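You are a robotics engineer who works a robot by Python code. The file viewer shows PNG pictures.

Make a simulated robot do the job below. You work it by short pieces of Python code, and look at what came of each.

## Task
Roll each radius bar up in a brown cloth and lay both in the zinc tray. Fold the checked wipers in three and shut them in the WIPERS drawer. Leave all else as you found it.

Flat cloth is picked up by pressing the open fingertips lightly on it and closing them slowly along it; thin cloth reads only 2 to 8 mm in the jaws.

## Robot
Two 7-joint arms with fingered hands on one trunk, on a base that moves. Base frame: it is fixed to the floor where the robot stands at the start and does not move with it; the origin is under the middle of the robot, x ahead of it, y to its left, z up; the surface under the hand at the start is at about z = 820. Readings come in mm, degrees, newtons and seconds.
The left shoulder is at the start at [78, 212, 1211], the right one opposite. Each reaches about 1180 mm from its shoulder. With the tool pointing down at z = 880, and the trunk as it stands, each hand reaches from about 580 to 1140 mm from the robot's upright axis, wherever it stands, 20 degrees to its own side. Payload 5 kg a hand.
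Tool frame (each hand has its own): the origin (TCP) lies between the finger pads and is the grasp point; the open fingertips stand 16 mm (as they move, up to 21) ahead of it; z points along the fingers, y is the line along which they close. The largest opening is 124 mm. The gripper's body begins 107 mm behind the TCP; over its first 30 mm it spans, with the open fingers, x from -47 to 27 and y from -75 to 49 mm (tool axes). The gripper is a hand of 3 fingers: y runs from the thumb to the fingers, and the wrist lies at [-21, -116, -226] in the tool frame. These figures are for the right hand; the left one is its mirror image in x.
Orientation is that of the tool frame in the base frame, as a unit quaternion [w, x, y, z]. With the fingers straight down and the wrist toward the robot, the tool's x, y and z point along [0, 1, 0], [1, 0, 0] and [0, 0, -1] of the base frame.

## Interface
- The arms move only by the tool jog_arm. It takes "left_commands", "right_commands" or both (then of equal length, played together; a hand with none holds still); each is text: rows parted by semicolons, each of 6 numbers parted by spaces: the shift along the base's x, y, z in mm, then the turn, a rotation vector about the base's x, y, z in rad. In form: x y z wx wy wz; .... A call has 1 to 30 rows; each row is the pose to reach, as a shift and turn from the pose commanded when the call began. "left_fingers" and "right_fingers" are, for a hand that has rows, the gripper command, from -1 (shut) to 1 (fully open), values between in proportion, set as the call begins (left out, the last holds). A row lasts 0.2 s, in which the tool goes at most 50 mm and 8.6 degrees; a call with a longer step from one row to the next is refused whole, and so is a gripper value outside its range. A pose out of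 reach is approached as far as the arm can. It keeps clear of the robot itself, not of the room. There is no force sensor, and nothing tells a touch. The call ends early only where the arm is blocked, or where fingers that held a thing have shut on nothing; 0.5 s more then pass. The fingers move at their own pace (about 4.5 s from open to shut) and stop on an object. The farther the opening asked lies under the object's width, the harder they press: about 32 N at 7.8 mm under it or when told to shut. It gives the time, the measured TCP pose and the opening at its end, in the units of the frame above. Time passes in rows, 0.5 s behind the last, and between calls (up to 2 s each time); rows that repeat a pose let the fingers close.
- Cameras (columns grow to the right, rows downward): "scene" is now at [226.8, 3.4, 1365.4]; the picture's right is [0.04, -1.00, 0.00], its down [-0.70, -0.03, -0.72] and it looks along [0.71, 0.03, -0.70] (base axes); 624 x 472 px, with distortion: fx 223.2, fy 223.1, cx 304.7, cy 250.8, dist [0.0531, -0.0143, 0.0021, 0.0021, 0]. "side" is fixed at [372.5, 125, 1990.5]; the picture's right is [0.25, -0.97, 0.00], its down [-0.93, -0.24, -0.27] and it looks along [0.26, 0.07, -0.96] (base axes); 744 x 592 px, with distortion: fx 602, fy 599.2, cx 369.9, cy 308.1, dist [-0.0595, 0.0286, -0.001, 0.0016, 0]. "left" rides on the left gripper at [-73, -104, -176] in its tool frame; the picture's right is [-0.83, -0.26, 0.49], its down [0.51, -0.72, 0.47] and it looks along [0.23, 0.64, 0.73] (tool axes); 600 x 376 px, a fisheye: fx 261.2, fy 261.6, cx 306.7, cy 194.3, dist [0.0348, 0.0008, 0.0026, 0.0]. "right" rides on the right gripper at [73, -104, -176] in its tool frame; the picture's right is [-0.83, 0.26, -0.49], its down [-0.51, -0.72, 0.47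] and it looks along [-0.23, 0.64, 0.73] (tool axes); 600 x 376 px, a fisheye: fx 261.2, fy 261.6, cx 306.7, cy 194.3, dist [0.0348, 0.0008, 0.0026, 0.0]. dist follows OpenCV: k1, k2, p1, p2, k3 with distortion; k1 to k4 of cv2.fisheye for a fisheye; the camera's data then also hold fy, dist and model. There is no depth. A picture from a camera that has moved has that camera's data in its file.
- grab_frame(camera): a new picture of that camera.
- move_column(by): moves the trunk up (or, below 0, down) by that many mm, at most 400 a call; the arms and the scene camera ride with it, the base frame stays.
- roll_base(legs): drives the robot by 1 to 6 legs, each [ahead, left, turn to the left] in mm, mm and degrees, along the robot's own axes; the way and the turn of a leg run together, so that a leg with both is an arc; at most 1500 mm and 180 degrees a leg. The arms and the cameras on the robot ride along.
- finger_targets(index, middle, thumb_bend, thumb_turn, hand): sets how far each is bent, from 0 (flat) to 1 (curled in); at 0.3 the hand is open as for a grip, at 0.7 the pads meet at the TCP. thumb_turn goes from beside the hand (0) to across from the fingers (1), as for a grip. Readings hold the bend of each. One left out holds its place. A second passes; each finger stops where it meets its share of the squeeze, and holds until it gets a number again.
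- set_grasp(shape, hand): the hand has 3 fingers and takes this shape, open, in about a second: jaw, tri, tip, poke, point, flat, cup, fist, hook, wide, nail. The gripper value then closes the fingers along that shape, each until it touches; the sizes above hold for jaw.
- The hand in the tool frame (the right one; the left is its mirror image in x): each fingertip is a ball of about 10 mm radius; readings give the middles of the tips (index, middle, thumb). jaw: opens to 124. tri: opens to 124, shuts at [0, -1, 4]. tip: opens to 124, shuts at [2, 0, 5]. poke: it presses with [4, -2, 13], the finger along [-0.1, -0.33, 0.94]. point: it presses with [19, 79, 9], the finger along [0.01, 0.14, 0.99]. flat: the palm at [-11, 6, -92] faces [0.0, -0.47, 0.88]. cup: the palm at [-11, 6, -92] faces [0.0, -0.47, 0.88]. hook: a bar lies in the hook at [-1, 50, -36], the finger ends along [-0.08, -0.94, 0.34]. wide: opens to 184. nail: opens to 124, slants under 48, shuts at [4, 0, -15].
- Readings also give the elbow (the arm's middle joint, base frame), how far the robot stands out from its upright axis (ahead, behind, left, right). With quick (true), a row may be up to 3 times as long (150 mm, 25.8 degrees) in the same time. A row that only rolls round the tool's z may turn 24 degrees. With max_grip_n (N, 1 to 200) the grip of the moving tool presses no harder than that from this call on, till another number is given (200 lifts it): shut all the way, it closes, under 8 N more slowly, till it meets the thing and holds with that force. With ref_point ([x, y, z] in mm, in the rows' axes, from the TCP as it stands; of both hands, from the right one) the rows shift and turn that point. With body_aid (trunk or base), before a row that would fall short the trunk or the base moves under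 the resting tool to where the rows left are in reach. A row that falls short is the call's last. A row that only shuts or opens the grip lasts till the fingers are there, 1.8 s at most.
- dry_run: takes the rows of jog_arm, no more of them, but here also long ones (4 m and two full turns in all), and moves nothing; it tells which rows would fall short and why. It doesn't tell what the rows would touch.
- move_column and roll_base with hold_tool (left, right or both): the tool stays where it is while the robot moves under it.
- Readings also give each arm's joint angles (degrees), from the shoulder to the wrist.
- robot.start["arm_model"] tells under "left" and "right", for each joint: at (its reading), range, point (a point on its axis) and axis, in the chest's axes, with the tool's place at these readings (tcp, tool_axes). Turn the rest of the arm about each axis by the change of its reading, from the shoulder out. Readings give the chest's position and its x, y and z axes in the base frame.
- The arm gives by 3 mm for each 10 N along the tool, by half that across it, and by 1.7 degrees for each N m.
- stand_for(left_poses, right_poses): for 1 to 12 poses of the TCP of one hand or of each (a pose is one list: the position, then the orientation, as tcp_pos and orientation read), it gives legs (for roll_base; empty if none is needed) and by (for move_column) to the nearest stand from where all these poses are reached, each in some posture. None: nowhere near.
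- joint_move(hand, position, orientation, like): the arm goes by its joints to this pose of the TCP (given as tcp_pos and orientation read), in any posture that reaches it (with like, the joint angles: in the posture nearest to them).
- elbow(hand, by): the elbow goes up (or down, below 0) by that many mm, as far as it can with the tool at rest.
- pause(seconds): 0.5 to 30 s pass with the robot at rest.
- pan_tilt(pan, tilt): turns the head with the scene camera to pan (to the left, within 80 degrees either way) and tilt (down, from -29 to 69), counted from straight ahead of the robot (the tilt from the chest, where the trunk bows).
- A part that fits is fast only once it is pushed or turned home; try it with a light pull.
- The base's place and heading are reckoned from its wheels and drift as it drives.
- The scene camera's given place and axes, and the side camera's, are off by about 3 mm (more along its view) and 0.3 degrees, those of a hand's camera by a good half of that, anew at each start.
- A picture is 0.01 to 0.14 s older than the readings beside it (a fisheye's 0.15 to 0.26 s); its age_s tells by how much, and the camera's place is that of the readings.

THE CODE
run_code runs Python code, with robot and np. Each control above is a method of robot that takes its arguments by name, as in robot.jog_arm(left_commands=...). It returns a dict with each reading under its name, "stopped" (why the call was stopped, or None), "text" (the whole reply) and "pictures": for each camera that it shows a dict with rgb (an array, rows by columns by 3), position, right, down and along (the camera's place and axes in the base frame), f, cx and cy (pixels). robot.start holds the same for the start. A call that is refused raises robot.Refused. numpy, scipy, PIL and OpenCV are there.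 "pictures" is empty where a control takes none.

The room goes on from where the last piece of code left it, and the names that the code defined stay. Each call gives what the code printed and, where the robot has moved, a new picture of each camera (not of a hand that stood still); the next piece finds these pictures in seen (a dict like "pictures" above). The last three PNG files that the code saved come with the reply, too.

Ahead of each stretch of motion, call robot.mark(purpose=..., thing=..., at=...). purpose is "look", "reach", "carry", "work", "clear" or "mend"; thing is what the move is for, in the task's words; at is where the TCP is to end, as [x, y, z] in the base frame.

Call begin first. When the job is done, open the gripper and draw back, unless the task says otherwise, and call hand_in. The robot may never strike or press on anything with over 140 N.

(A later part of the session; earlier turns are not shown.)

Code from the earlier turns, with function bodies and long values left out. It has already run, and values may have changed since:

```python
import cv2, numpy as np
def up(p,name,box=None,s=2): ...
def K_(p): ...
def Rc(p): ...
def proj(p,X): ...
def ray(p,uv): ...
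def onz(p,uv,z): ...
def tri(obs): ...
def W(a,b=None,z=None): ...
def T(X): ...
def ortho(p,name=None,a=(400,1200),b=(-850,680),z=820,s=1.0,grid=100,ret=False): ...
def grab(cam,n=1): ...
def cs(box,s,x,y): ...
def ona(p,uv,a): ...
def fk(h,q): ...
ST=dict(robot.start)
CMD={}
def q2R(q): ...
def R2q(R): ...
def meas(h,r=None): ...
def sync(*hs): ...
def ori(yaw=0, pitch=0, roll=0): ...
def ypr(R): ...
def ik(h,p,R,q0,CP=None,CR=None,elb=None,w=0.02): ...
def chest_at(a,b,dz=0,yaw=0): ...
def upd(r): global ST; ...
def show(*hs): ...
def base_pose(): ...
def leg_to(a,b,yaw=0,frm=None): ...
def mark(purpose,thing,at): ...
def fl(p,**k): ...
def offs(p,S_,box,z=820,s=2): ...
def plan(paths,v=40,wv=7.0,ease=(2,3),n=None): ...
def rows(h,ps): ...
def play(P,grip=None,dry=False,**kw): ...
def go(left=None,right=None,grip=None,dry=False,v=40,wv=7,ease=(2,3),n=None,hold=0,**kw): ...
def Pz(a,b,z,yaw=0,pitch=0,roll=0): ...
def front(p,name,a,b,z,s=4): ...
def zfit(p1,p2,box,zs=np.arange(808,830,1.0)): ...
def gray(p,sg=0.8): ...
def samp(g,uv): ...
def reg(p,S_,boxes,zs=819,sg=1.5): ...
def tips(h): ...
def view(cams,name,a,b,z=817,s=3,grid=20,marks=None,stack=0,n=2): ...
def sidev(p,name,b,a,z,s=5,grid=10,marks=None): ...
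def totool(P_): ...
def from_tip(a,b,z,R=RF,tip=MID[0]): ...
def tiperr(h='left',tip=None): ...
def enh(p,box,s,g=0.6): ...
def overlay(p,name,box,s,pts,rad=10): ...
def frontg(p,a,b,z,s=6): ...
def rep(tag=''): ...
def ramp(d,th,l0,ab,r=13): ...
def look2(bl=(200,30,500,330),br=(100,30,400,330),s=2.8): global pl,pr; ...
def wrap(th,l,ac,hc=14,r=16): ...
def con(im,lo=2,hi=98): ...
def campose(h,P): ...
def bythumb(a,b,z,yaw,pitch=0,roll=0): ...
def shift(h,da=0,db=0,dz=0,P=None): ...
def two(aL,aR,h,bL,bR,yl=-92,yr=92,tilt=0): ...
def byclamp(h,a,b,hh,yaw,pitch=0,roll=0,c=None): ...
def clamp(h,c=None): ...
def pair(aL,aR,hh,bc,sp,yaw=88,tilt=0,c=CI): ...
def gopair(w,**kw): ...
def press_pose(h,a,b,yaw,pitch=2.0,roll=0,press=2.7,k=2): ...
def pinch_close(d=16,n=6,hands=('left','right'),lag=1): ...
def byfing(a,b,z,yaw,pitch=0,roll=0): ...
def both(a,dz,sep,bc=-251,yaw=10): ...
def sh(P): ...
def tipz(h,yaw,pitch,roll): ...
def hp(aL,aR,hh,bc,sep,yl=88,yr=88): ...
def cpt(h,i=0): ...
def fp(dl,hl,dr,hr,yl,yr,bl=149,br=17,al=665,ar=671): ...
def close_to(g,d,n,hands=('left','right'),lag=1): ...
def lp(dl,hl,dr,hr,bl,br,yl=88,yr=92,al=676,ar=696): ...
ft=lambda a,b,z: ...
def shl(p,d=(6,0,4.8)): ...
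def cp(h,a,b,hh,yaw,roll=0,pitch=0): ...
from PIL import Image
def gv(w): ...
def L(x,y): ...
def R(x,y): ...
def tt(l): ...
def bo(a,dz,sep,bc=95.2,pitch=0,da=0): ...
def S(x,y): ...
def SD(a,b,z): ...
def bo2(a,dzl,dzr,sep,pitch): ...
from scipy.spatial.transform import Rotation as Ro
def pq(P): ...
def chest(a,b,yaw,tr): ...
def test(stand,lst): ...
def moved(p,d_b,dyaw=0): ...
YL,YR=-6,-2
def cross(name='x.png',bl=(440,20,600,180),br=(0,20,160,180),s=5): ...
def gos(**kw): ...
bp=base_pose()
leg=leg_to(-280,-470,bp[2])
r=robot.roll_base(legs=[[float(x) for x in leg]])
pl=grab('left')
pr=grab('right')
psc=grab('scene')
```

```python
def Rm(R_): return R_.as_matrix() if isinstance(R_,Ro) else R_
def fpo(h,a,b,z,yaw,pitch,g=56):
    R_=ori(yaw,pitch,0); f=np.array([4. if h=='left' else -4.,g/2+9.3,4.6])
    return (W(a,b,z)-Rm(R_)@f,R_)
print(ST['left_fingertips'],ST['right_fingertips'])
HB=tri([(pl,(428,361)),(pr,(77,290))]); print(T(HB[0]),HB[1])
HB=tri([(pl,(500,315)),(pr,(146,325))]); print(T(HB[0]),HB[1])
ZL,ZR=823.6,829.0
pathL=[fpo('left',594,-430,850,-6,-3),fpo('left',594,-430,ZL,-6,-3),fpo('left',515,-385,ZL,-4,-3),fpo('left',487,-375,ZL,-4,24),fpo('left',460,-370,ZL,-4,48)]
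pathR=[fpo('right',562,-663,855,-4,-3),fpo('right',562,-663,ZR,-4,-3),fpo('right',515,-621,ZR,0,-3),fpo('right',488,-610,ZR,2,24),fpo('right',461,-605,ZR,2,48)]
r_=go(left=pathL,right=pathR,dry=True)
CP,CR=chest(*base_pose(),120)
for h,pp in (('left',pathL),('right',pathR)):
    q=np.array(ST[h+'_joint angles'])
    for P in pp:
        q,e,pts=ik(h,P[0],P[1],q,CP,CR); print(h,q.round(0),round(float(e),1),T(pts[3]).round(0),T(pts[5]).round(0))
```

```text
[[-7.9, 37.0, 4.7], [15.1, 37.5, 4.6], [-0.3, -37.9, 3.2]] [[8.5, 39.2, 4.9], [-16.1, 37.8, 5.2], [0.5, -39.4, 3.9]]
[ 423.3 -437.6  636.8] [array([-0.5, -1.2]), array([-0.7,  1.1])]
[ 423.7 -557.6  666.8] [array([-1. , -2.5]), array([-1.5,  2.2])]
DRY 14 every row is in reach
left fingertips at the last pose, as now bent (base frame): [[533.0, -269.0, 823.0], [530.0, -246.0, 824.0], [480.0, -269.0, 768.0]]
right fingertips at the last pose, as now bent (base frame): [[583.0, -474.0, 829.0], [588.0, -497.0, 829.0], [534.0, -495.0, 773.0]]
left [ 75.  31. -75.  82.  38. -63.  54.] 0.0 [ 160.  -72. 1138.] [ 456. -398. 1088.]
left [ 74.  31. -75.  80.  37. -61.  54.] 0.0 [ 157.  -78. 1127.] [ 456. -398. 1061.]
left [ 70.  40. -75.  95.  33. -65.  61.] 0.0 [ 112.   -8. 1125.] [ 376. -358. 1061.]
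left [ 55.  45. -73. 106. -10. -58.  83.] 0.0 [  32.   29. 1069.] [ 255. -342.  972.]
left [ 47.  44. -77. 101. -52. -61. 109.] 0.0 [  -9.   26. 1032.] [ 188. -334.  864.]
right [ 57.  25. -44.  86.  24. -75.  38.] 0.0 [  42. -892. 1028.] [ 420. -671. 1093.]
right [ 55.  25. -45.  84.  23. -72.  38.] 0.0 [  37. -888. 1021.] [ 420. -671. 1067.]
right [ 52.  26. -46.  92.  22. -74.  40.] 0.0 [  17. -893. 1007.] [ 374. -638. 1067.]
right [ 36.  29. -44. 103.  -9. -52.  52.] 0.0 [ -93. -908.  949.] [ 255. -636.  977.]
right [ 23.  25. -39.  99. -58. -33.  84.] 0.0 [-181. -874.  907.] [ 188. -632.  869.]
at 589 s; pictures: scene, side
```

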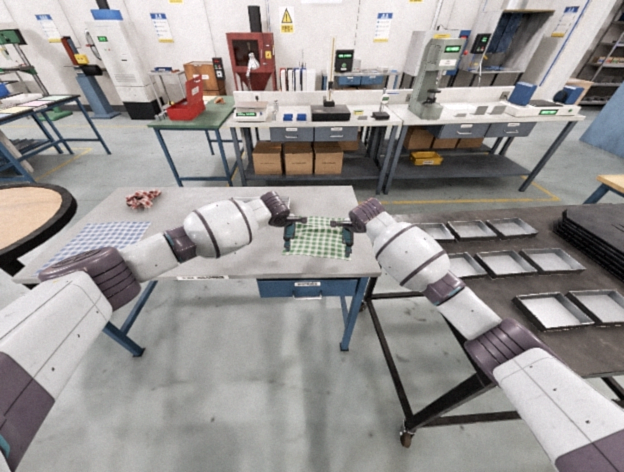

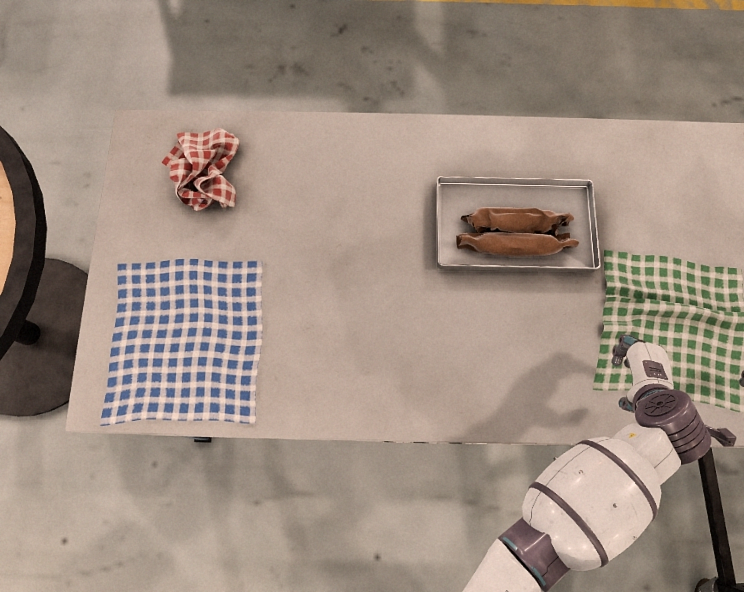

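```python
r=gos(left=[pathL[0],fpo('left',594,-430,833,-6,-3),pathL[1]],right=[pathR[0],fpo('right',562,-663,838,-4,-3),pathR[1]],v=18,ease=(2,3))
show('left','right')
robot.mark(purpose='work',thing='green checked wiper',at=[float(x) for x in pathL[4][0]])
r=gos(left=[pathL[2]],right=[pathR[2]],v=14,ease=(2,2))
show('left','right')
pl=grab('left');pr=grab('right');ps=grab('side');psc=grab('scene')
view([pl],'s1.png',(420,700),(-720,-300),z=817.5,s=2.4)
view([pr],'s2.png',(420,700),(-720,-300),z=822.3,s=2.4)
```

```text
left T [ 556.4 -429.8  831.8] ypr [-6.1 -2.5  0.1] err [-0.4  0.3  1.7] w 56.3 bend [0.52, 0.52, 0.51, 1.0] q [ 73.  30. -74.  79.  36. -61.  53.] elb [ 153.  -79. 1125.]
right T [ 525.4 -656.7  838. ] ypr [-4.2 -2.5  0.3] err [ 0.1 -0.3  2.5] w 56.0 bend [0.52, 0.53, 0.52, 1.0] q [ 55.  25. -44.  84.  23. -72.  38.] elb [  34. -885. 1021.]
left T [ 477.6 -386.2  832. ] ypr [-4.1 -2.5  0.1] err [-0.2  0.2  1.9] w 57.0 bend [0.52, 0.52, 0.51, 1.0] q [ 69.  40. -75.  95.  33. -65.  61.] elb [ 109.   -8. 1125.]
right T [ 478.4 -617.1  838.4] ypr [ 0.1 -2.4  0. ] err [ 0.4 -0.1  2.9] w 55.7 bend [0.52, 0.52, 0.52, 1.0] q [ 52.  26. -45.  92.  22. -74.  39.] elb [  13. -890. 1006.]
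at 593 s; pictures: scene, right, left, side, s1.png, s2.png
```

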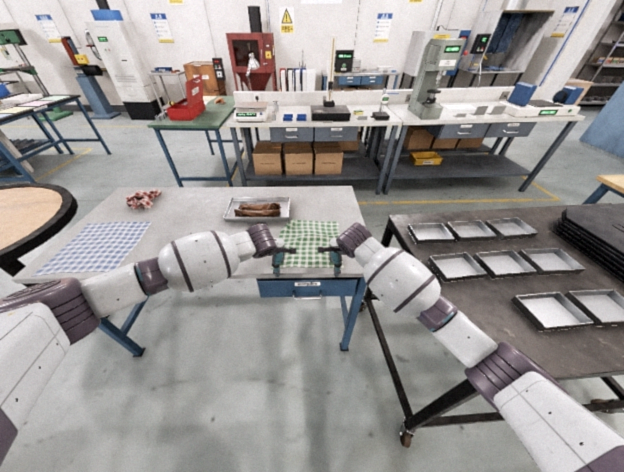

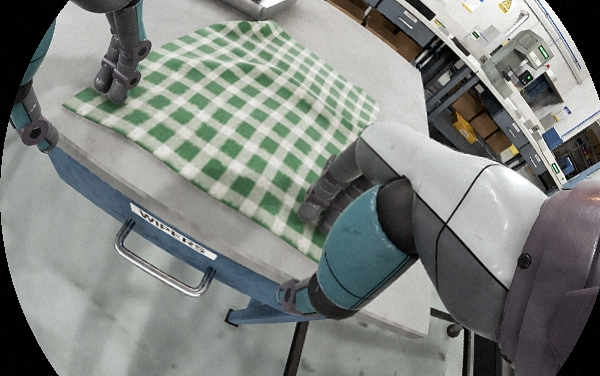

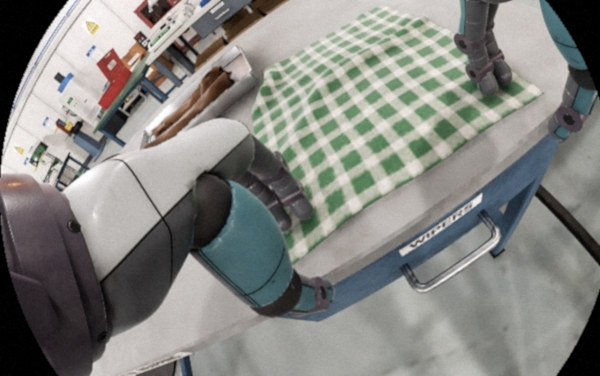

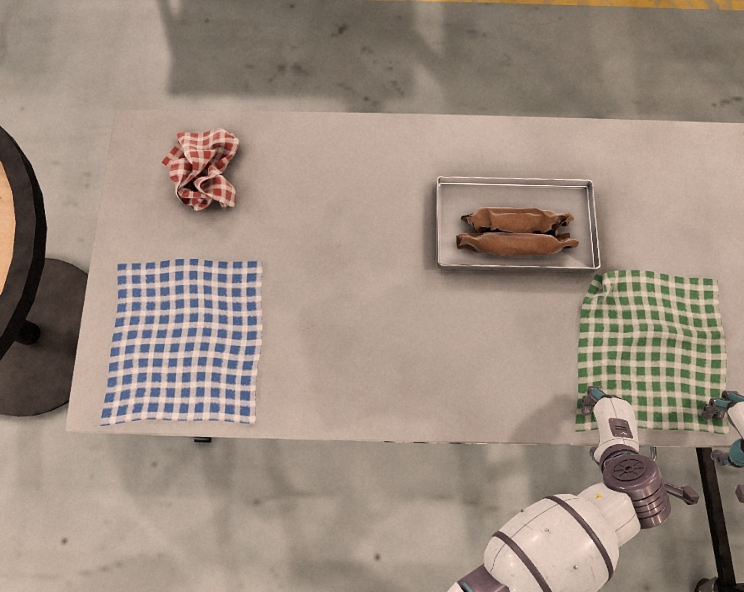

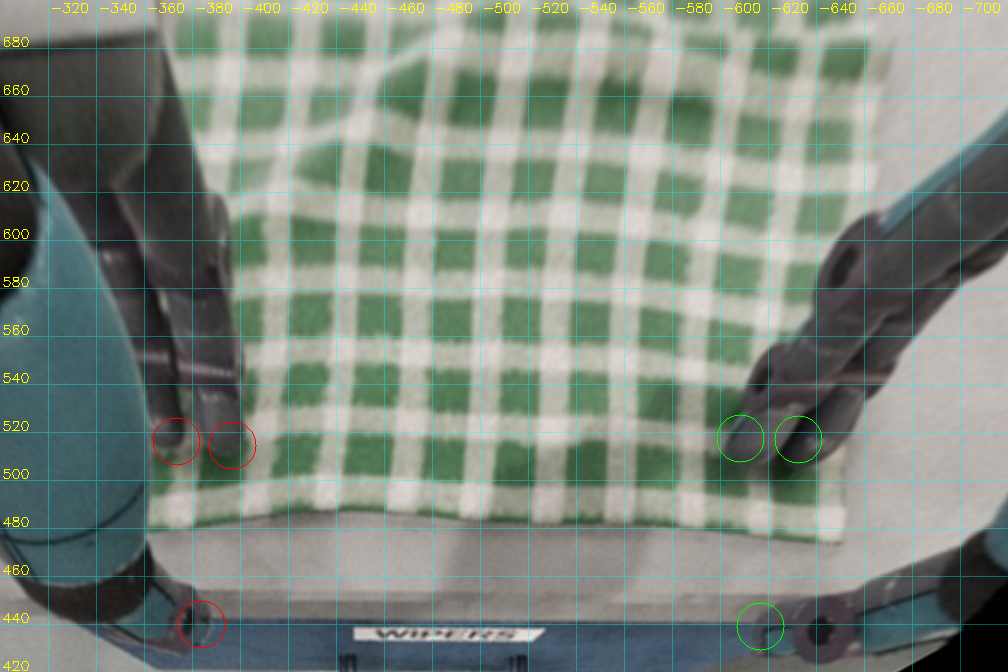

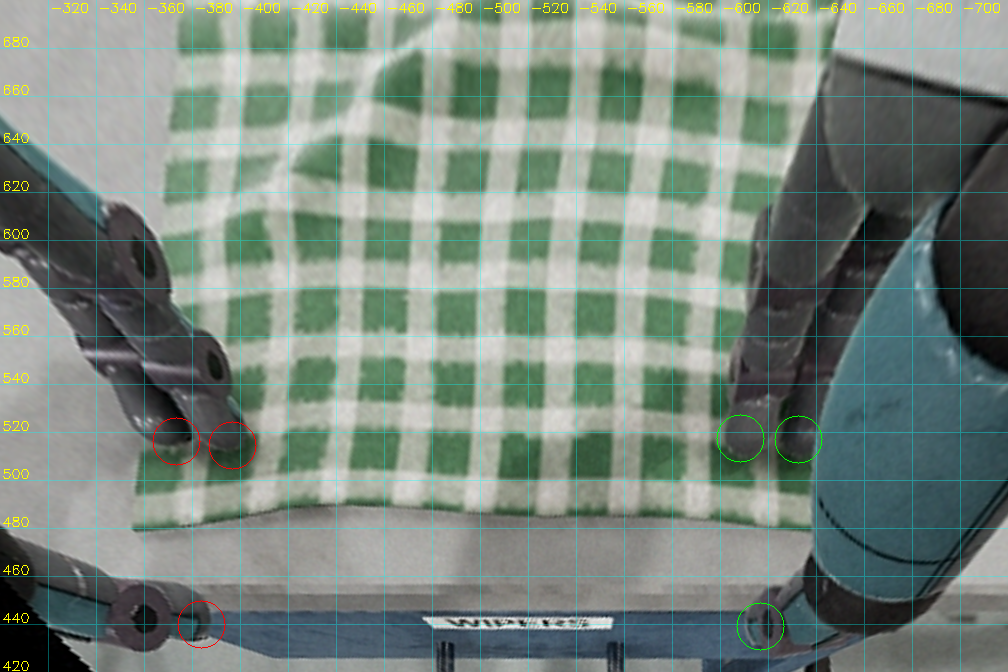

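```python
ts=np.linspace(0,1,9)[1:]
pL=[fpo('left',515-57*t,-385+15*t,ZL,-4,-3+51*t) for t in ts]
pR=[fpo('right',515-56*t,-621+16*t,ZR,2*t,-3+51*t) for t in ts]
r=gos(left=pL,right=pR,v=14,wv=5,ease=(2,3))
show('left','right')
for h in ('left','right'): print([T(t).round(1) for t in np.array(tips(h))])
pl=grab('left');pr=grab('right');ps=grab('side');psc=grab('scene')
cross(); look2((230,100,480,350),(120,100,370,350),3.2)
```

```text
left T [ 428.7 -371.9  800.5] ypr [-3.9 48.   0. ] err [-0.7  0.1  1.5] w 56.6 bend [0.52, 0.52, 0.51, 1.0] q [ 44.  43. -73. 101. -53. -59. 107.] elb [ -23.   25. 1022.]
right T [ 430.4 -601.5  804.7] ypr [ 2.2 47.8  0. ] err [-0.1  0.5  0.3] w 55.7 bend [0.52, 0.52, 0.52, 1.0] q [ 21.  22. -35.  99. -57. -30.  79.] elb [-197. -853.  897.]
[array([ 457.1, -382.1,  825.1]), array([ 458.7, -357.9,  825.6]), array([ 405.8, -370.6,  770.2])]
[array([ 459.8, -591.5,  829.4]), array([ 459.6, -616.3,  828.6]), array([ 406.9, -601.9,  772.9])]
at 596 s; pictures: scene, right, left, side, x.png, h.png
```

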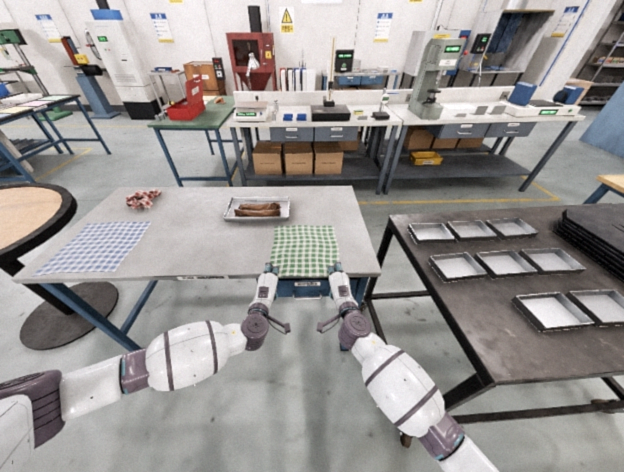

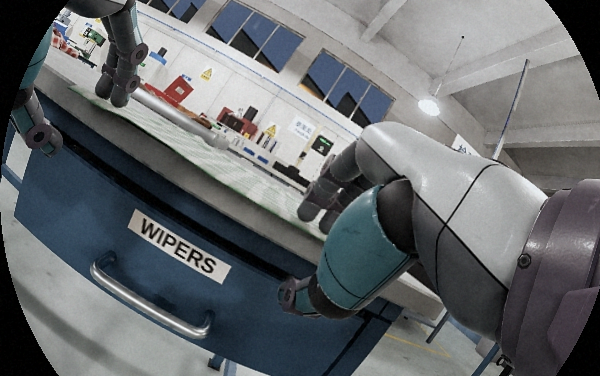

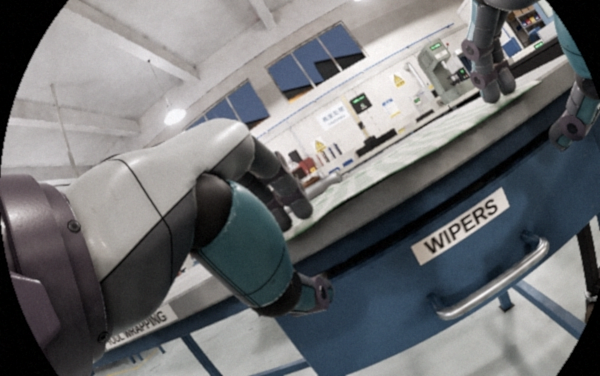

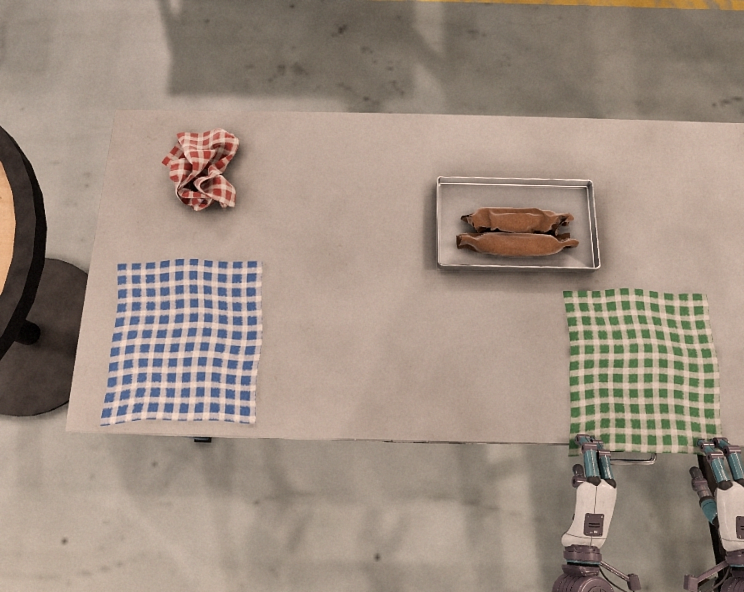

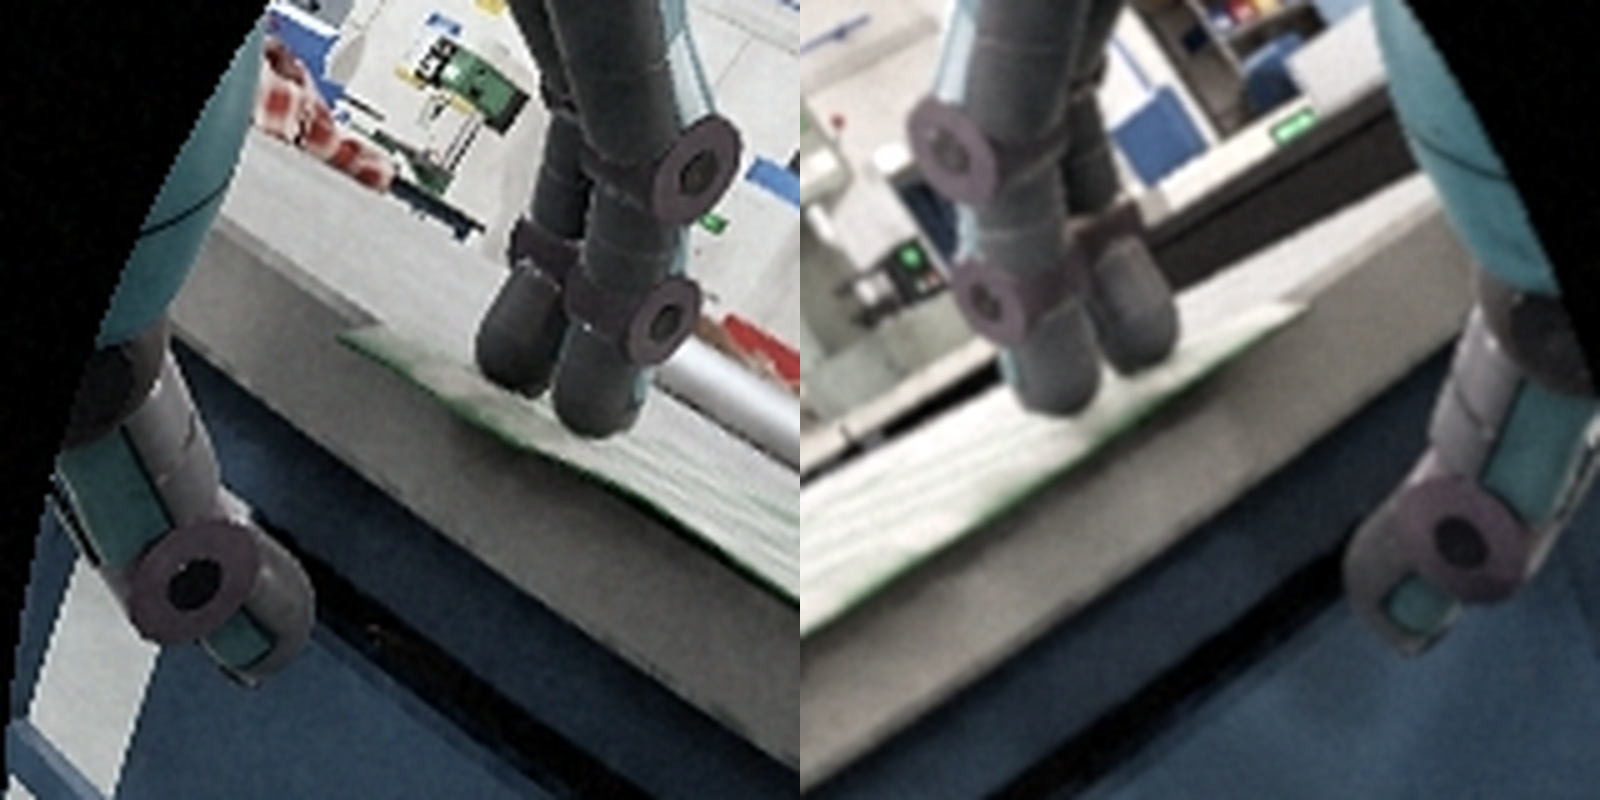

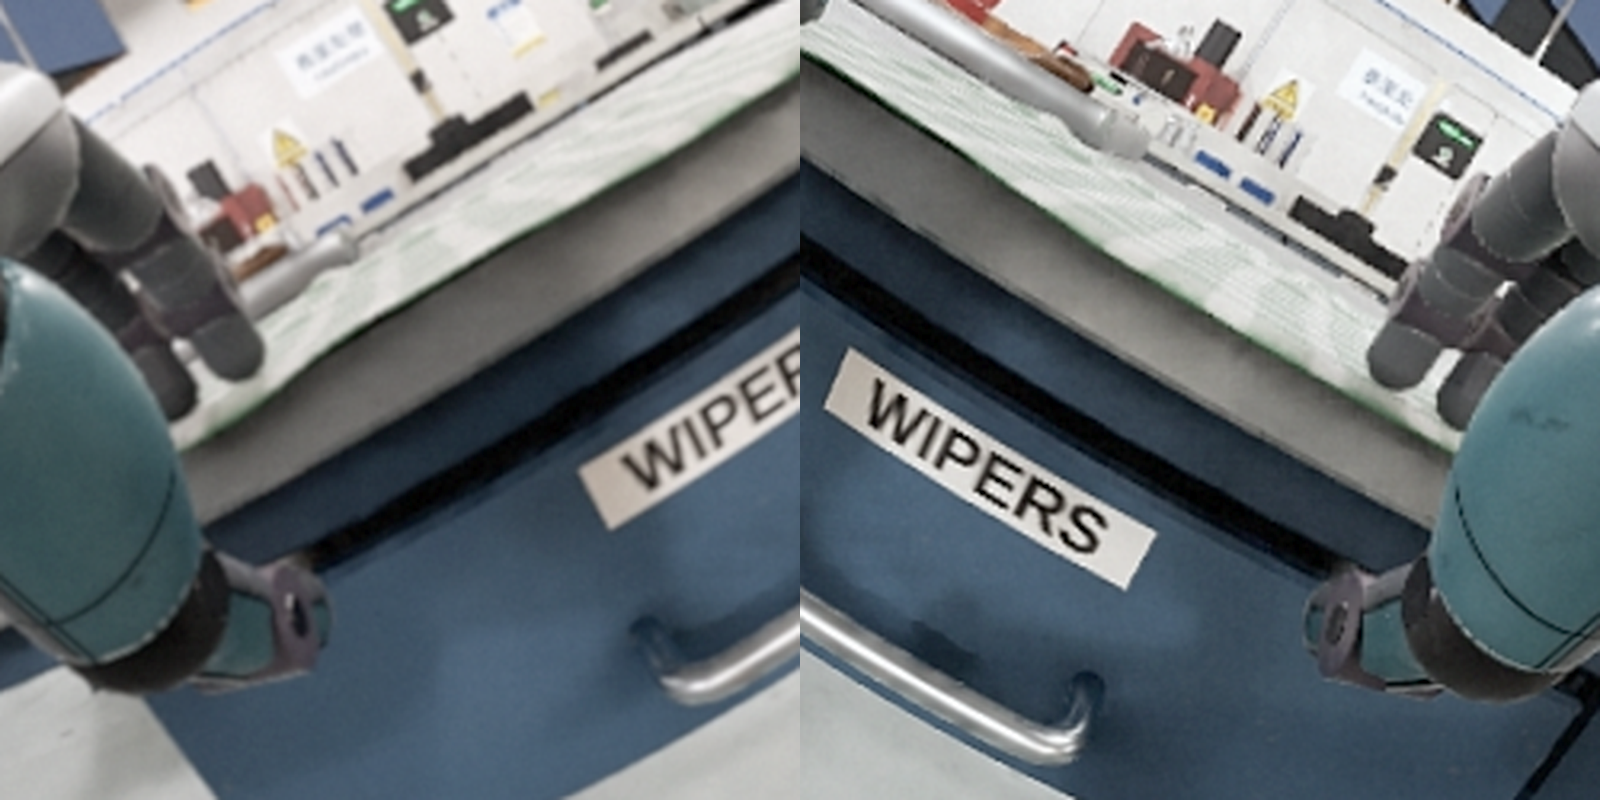

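```python
def pp(l,nm=''):
    o=tri(l); print(nm,T(o[0]).round(1),[np.round(x,1).tolist() for x in o[1]]); return T(o[0])
pp([(pr,(67.6,88)),(ps,(569.5,456))],'left corner')
print(T(onz(ps,(640,453.5),820)),T(onz(ps,(540,443),820)),T(onz(ps,(680,455),820)))
pp([(pl,(411.3,246.5)),(pr,(135.3,209))],'label TL')
pp([(pl,(501,188)),(pr,(231,266.5))],'label TR')
pp([(pl,(444,317)),(pr,(96,272))],'handle L bend')
pp([(pl,(541,252)),(pr,(201,334))],'handle R bend')
pp([(pl,(433,297)),(pr,(109,254))],'handle L foot')
pp([(pl,(534,238)),(pr,(210,314))],'handle R foot')
Image.fromarray(np.vstack([pl['rgb'],pr['rgb']])).resize((1500,1880),Image.LANCZOS).save('h.png')
plD,prD=pl,pr
```

```text
left corner [ 429.1 -342.5  812.5] [[1.1, 0.1], [-0.4, 0.4]]
[[ 436.5 -477.3  820. ]] [[ 453.  -285.4  820. ]] [[ 434.8 -554.9  820. ]]
label TL [ 463.2 -449.1  743.5] [[-0.6, -0.9], [-0.5, 0.9]]
label TR [ 459.2 -557.6  745.1] [[-1.2, -1.6], [-0.8, 1.9]]
handle L bend [ 436.9 -444.2  672.9] [[-1.1, -2.0], [-1.2, 2.0]]
handle R bend [ 436.7 -562.6  672.4] [[-2.3, -3.1], [-1.6, 3.6]]
handle L foot [ 453.7 -444.4  688.7] [[-1.0, -1.8], [-1.0, 1.7]]
handle R foot [ 439.5 -560.6  693.5] [[-3.7, -5.9], [-3.5, 6.2]]
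at 596 s; pictures: h.png
```

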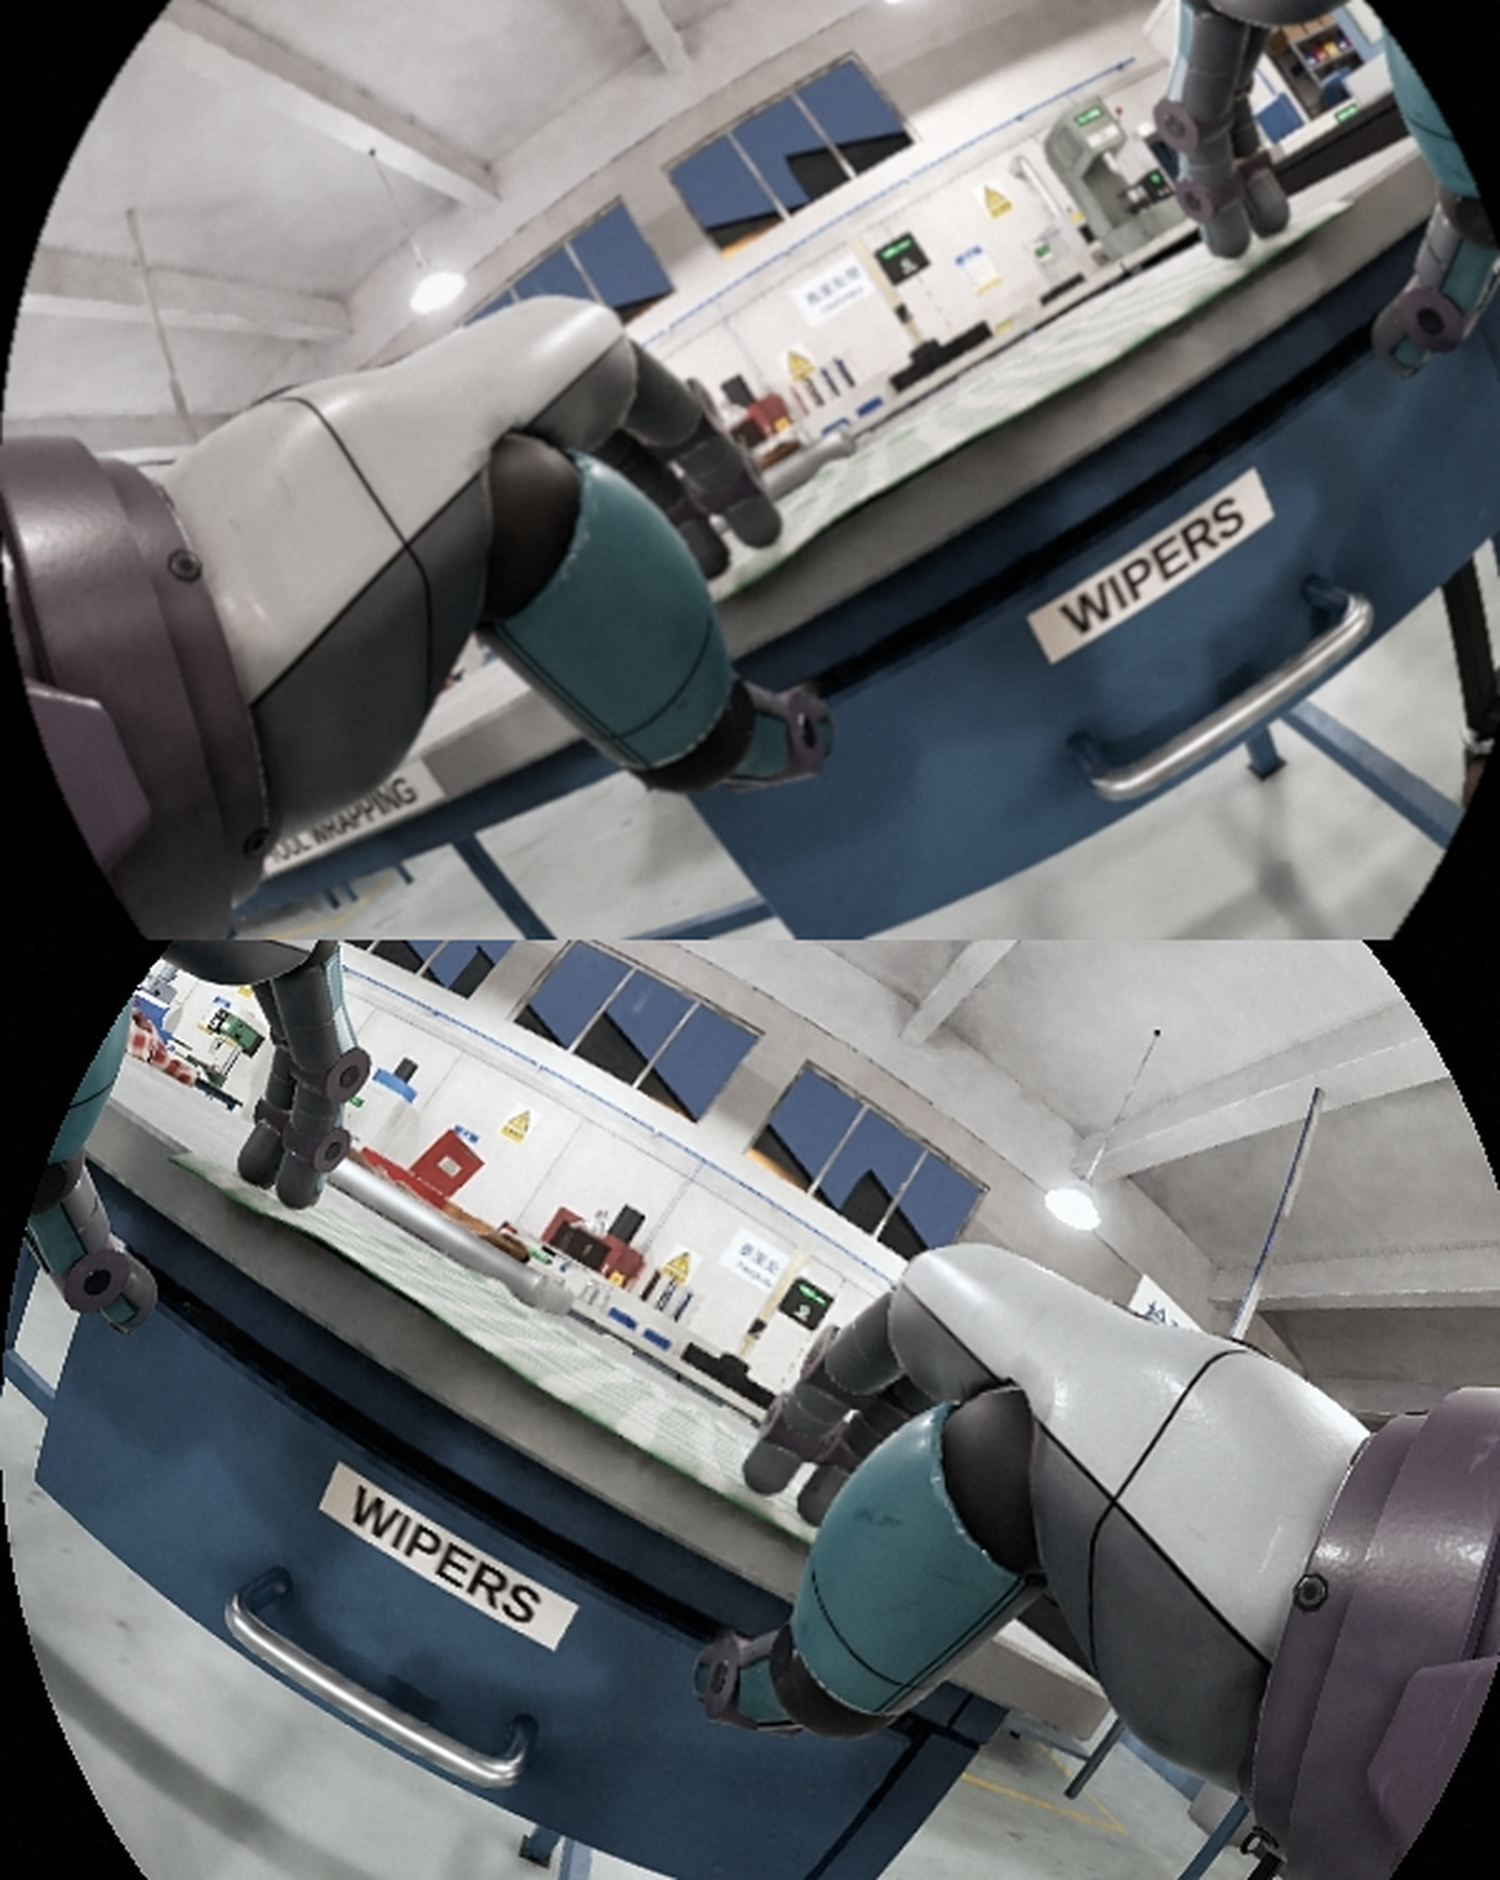

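```python
robot.mark(purpose='reach',thing='near edge of the green checked wiper',at=[float(x) for x in W(443,-372,818)])
zl,zr=823.6,827.0
bl,br=-370,-605
r=gos(left=[fpo('left',461,bl,zl+9,-4,48,42),fpo('left',467,bl,zl+8,-4,48,24),fpo('left',467,bl,zl,-4,48,22)],right=[fpo('right',462,br,zr+10,2,48,42),fpo('right',468,br,zr+8,2,48,24),fpo('right',468,br,zr,2,48,22)],grip={'left':22,'right':22},n=8,ease=(1,1))
show('left','right')
for h in ('left','right'): print([T(t).round(1) for t in np.array(tips(h))])
pl=grab('left');pr=grab('right')
cross(); look2((230,100,480,350),(120,100,370,350),3.2)
```

```text
left T [ 448.6 -372.8  815. ] ypr [-4.  48.1 -0. ] err [-1.1  0.   3.4] w 16.6 bend [0.67, 0.65, 0.65, 1.0] q [ 45.  43. -72. 101. -51. -58. 106.] elb [ -15.   21. 1025.]
right T [ 450.  -601.2  816.1] ypr [ 2.2 48.3 -0.1] err [-0.9  0.4  1.1] w 21.4 bend [0.61, 0.63, 0.64, 1.0] q [ 23.  21. -34.  98. -55. -30.  78.] elb [-180. -848.  899.]
[array([ 462.1, -382.5,  824.4]), array([ 464.2, -358.2,  825.8]), array([ 440.7, -372.9,  802.2])]
[array([ 469.2, -592.6,  829. ]), array([ 468.4, -616.3,  828.3]), array([ 438.9, -601.9,  798.3])]
at 598 s; pictures: scene, right, left, side, x.png, h.png
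```

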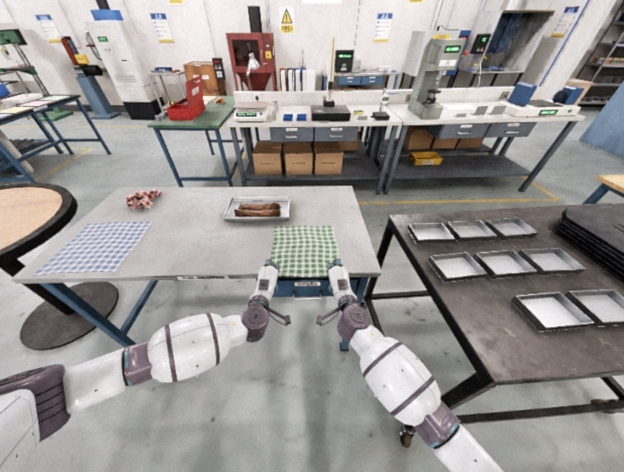

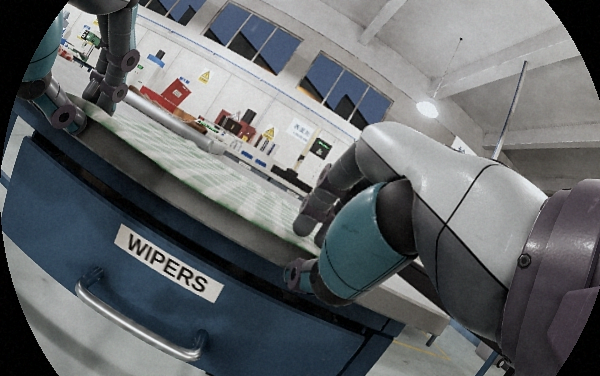

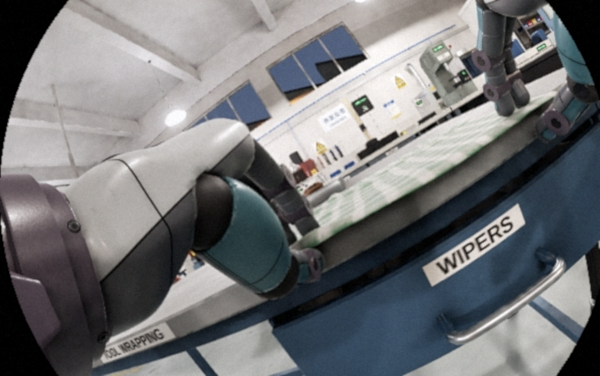

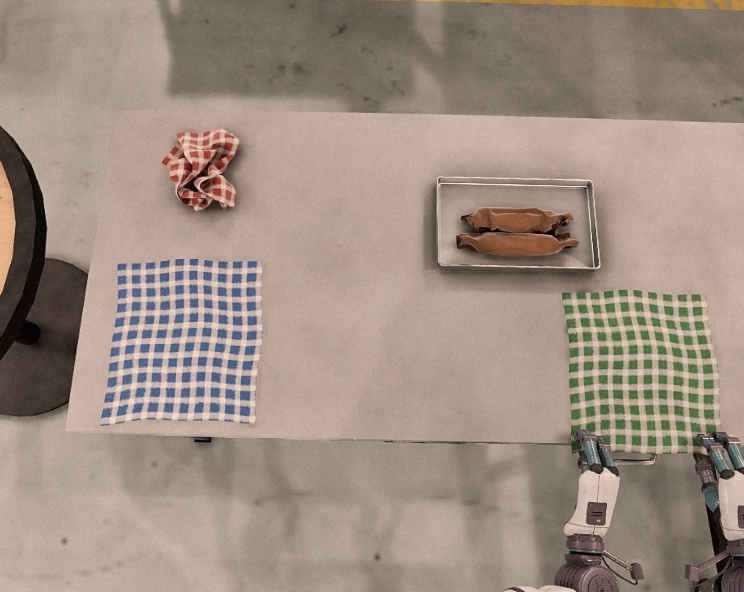

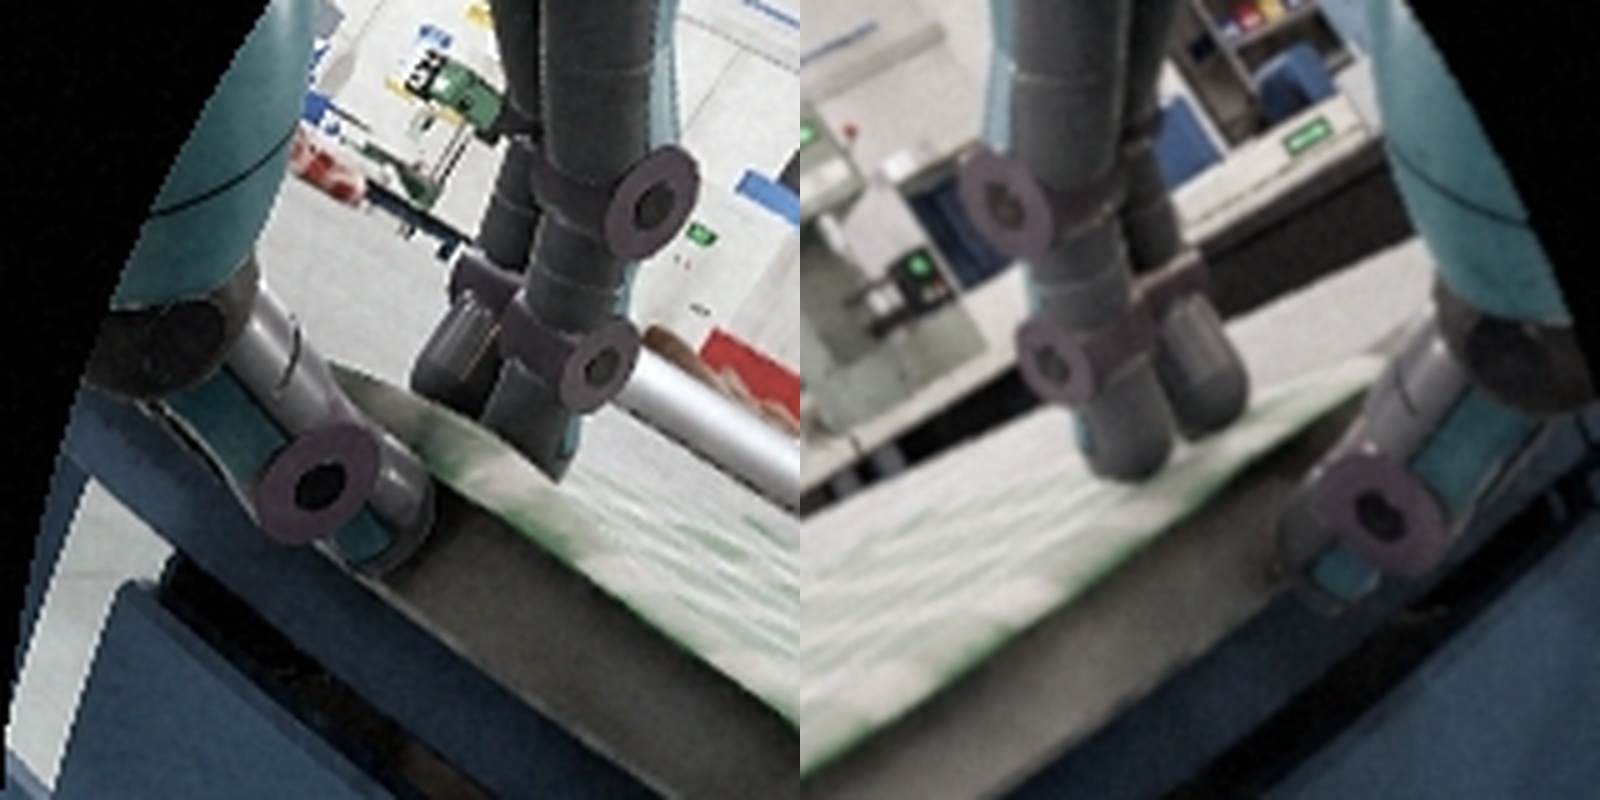

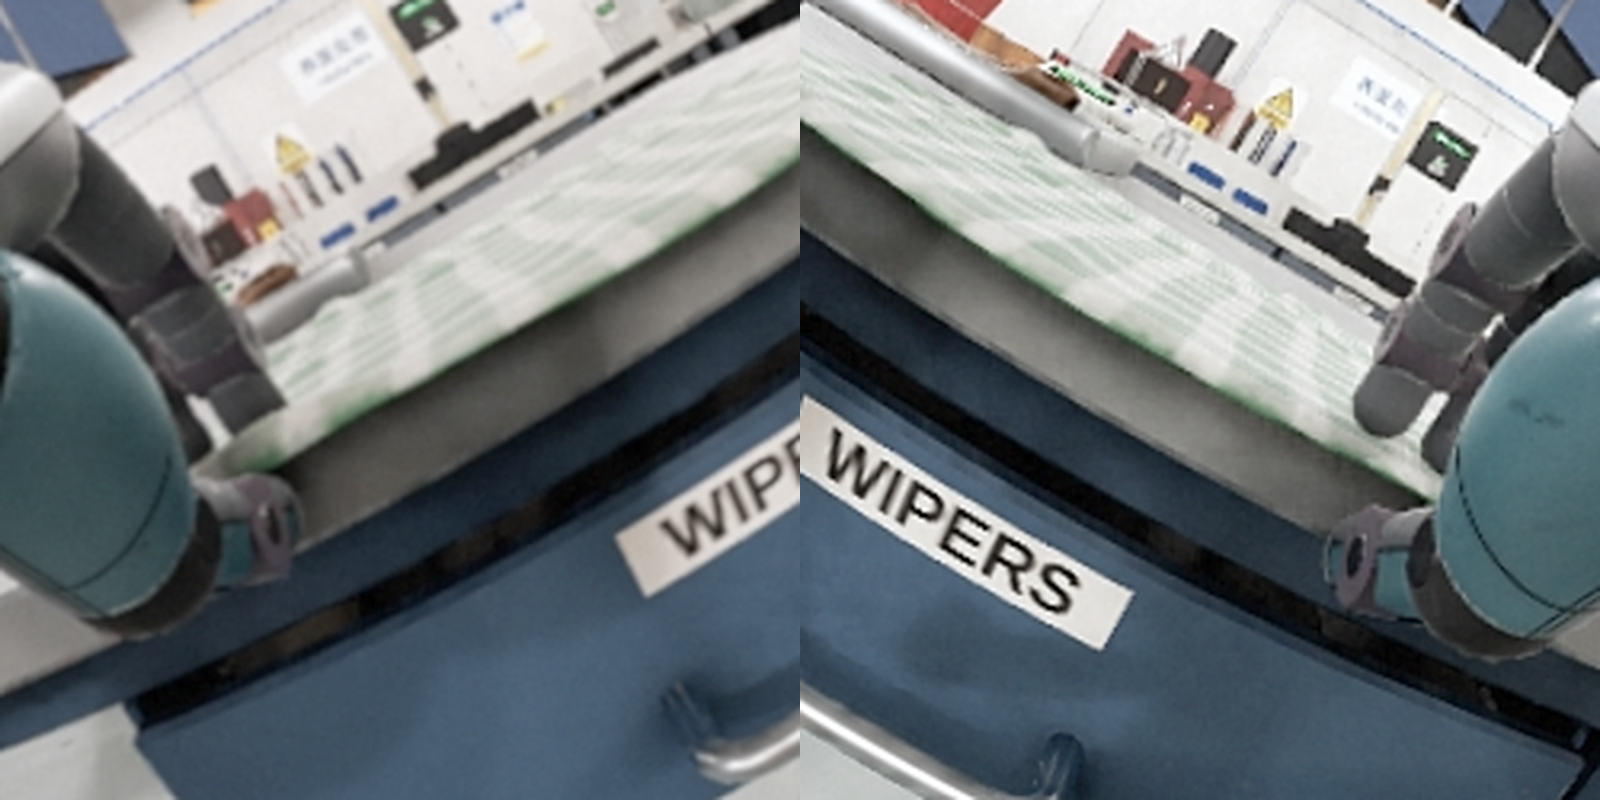

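```python
r=gos(left=[Pz(444,-372.5,815,-4,48,0),Pz(440,-372.5,821,-4,48,0)],right=[Pz(445,-601.5,817.5,2,48,0),Pz(441,-601.5,824,2,48,0)],grip={'left':-1,'right':-1},n=4,ease=(1,1),hold=2)
robot.mark(purpose='work',thing='green checked wiper',at=[float(x) for x in W(440,-372,860)])
r=gos(left=[Pz(436,-372.5,856,-4,42,0)],right=[Pz(437,-601.5,860,2,42,0)],v=14,ease=(2,2))
show('left','right')
pl=grab('left');pr=grab('right');ps=grab('side')
cross(); look2((230,100,480,350),(120,100,370,350),3.2)
```

```text
left T [ 435.4 -373.   857. ] ypr [-3.9 42.1  0.1] err [-0.6 -0.5  1. ] w 0.0 bend [0.7, 0.71, 0.7, 1.0] q [ 49.  46. -72. 109. -37. -60.  96.] elb [  -5.   42. 1053.]
right T [ 437.4 -600.9  860.9] ypr [ 2.  42.2  0.1] err [0.4 0.6 0.9] w 0.0 bend [0.69, 0.71, 0.7, 1.0] q [ 27.  27. -39. 106. -35. -41.  65.] elb [-154. -894.  924.]
at 603 s; pictures: scene, right, left, side, x.png, h.png
```

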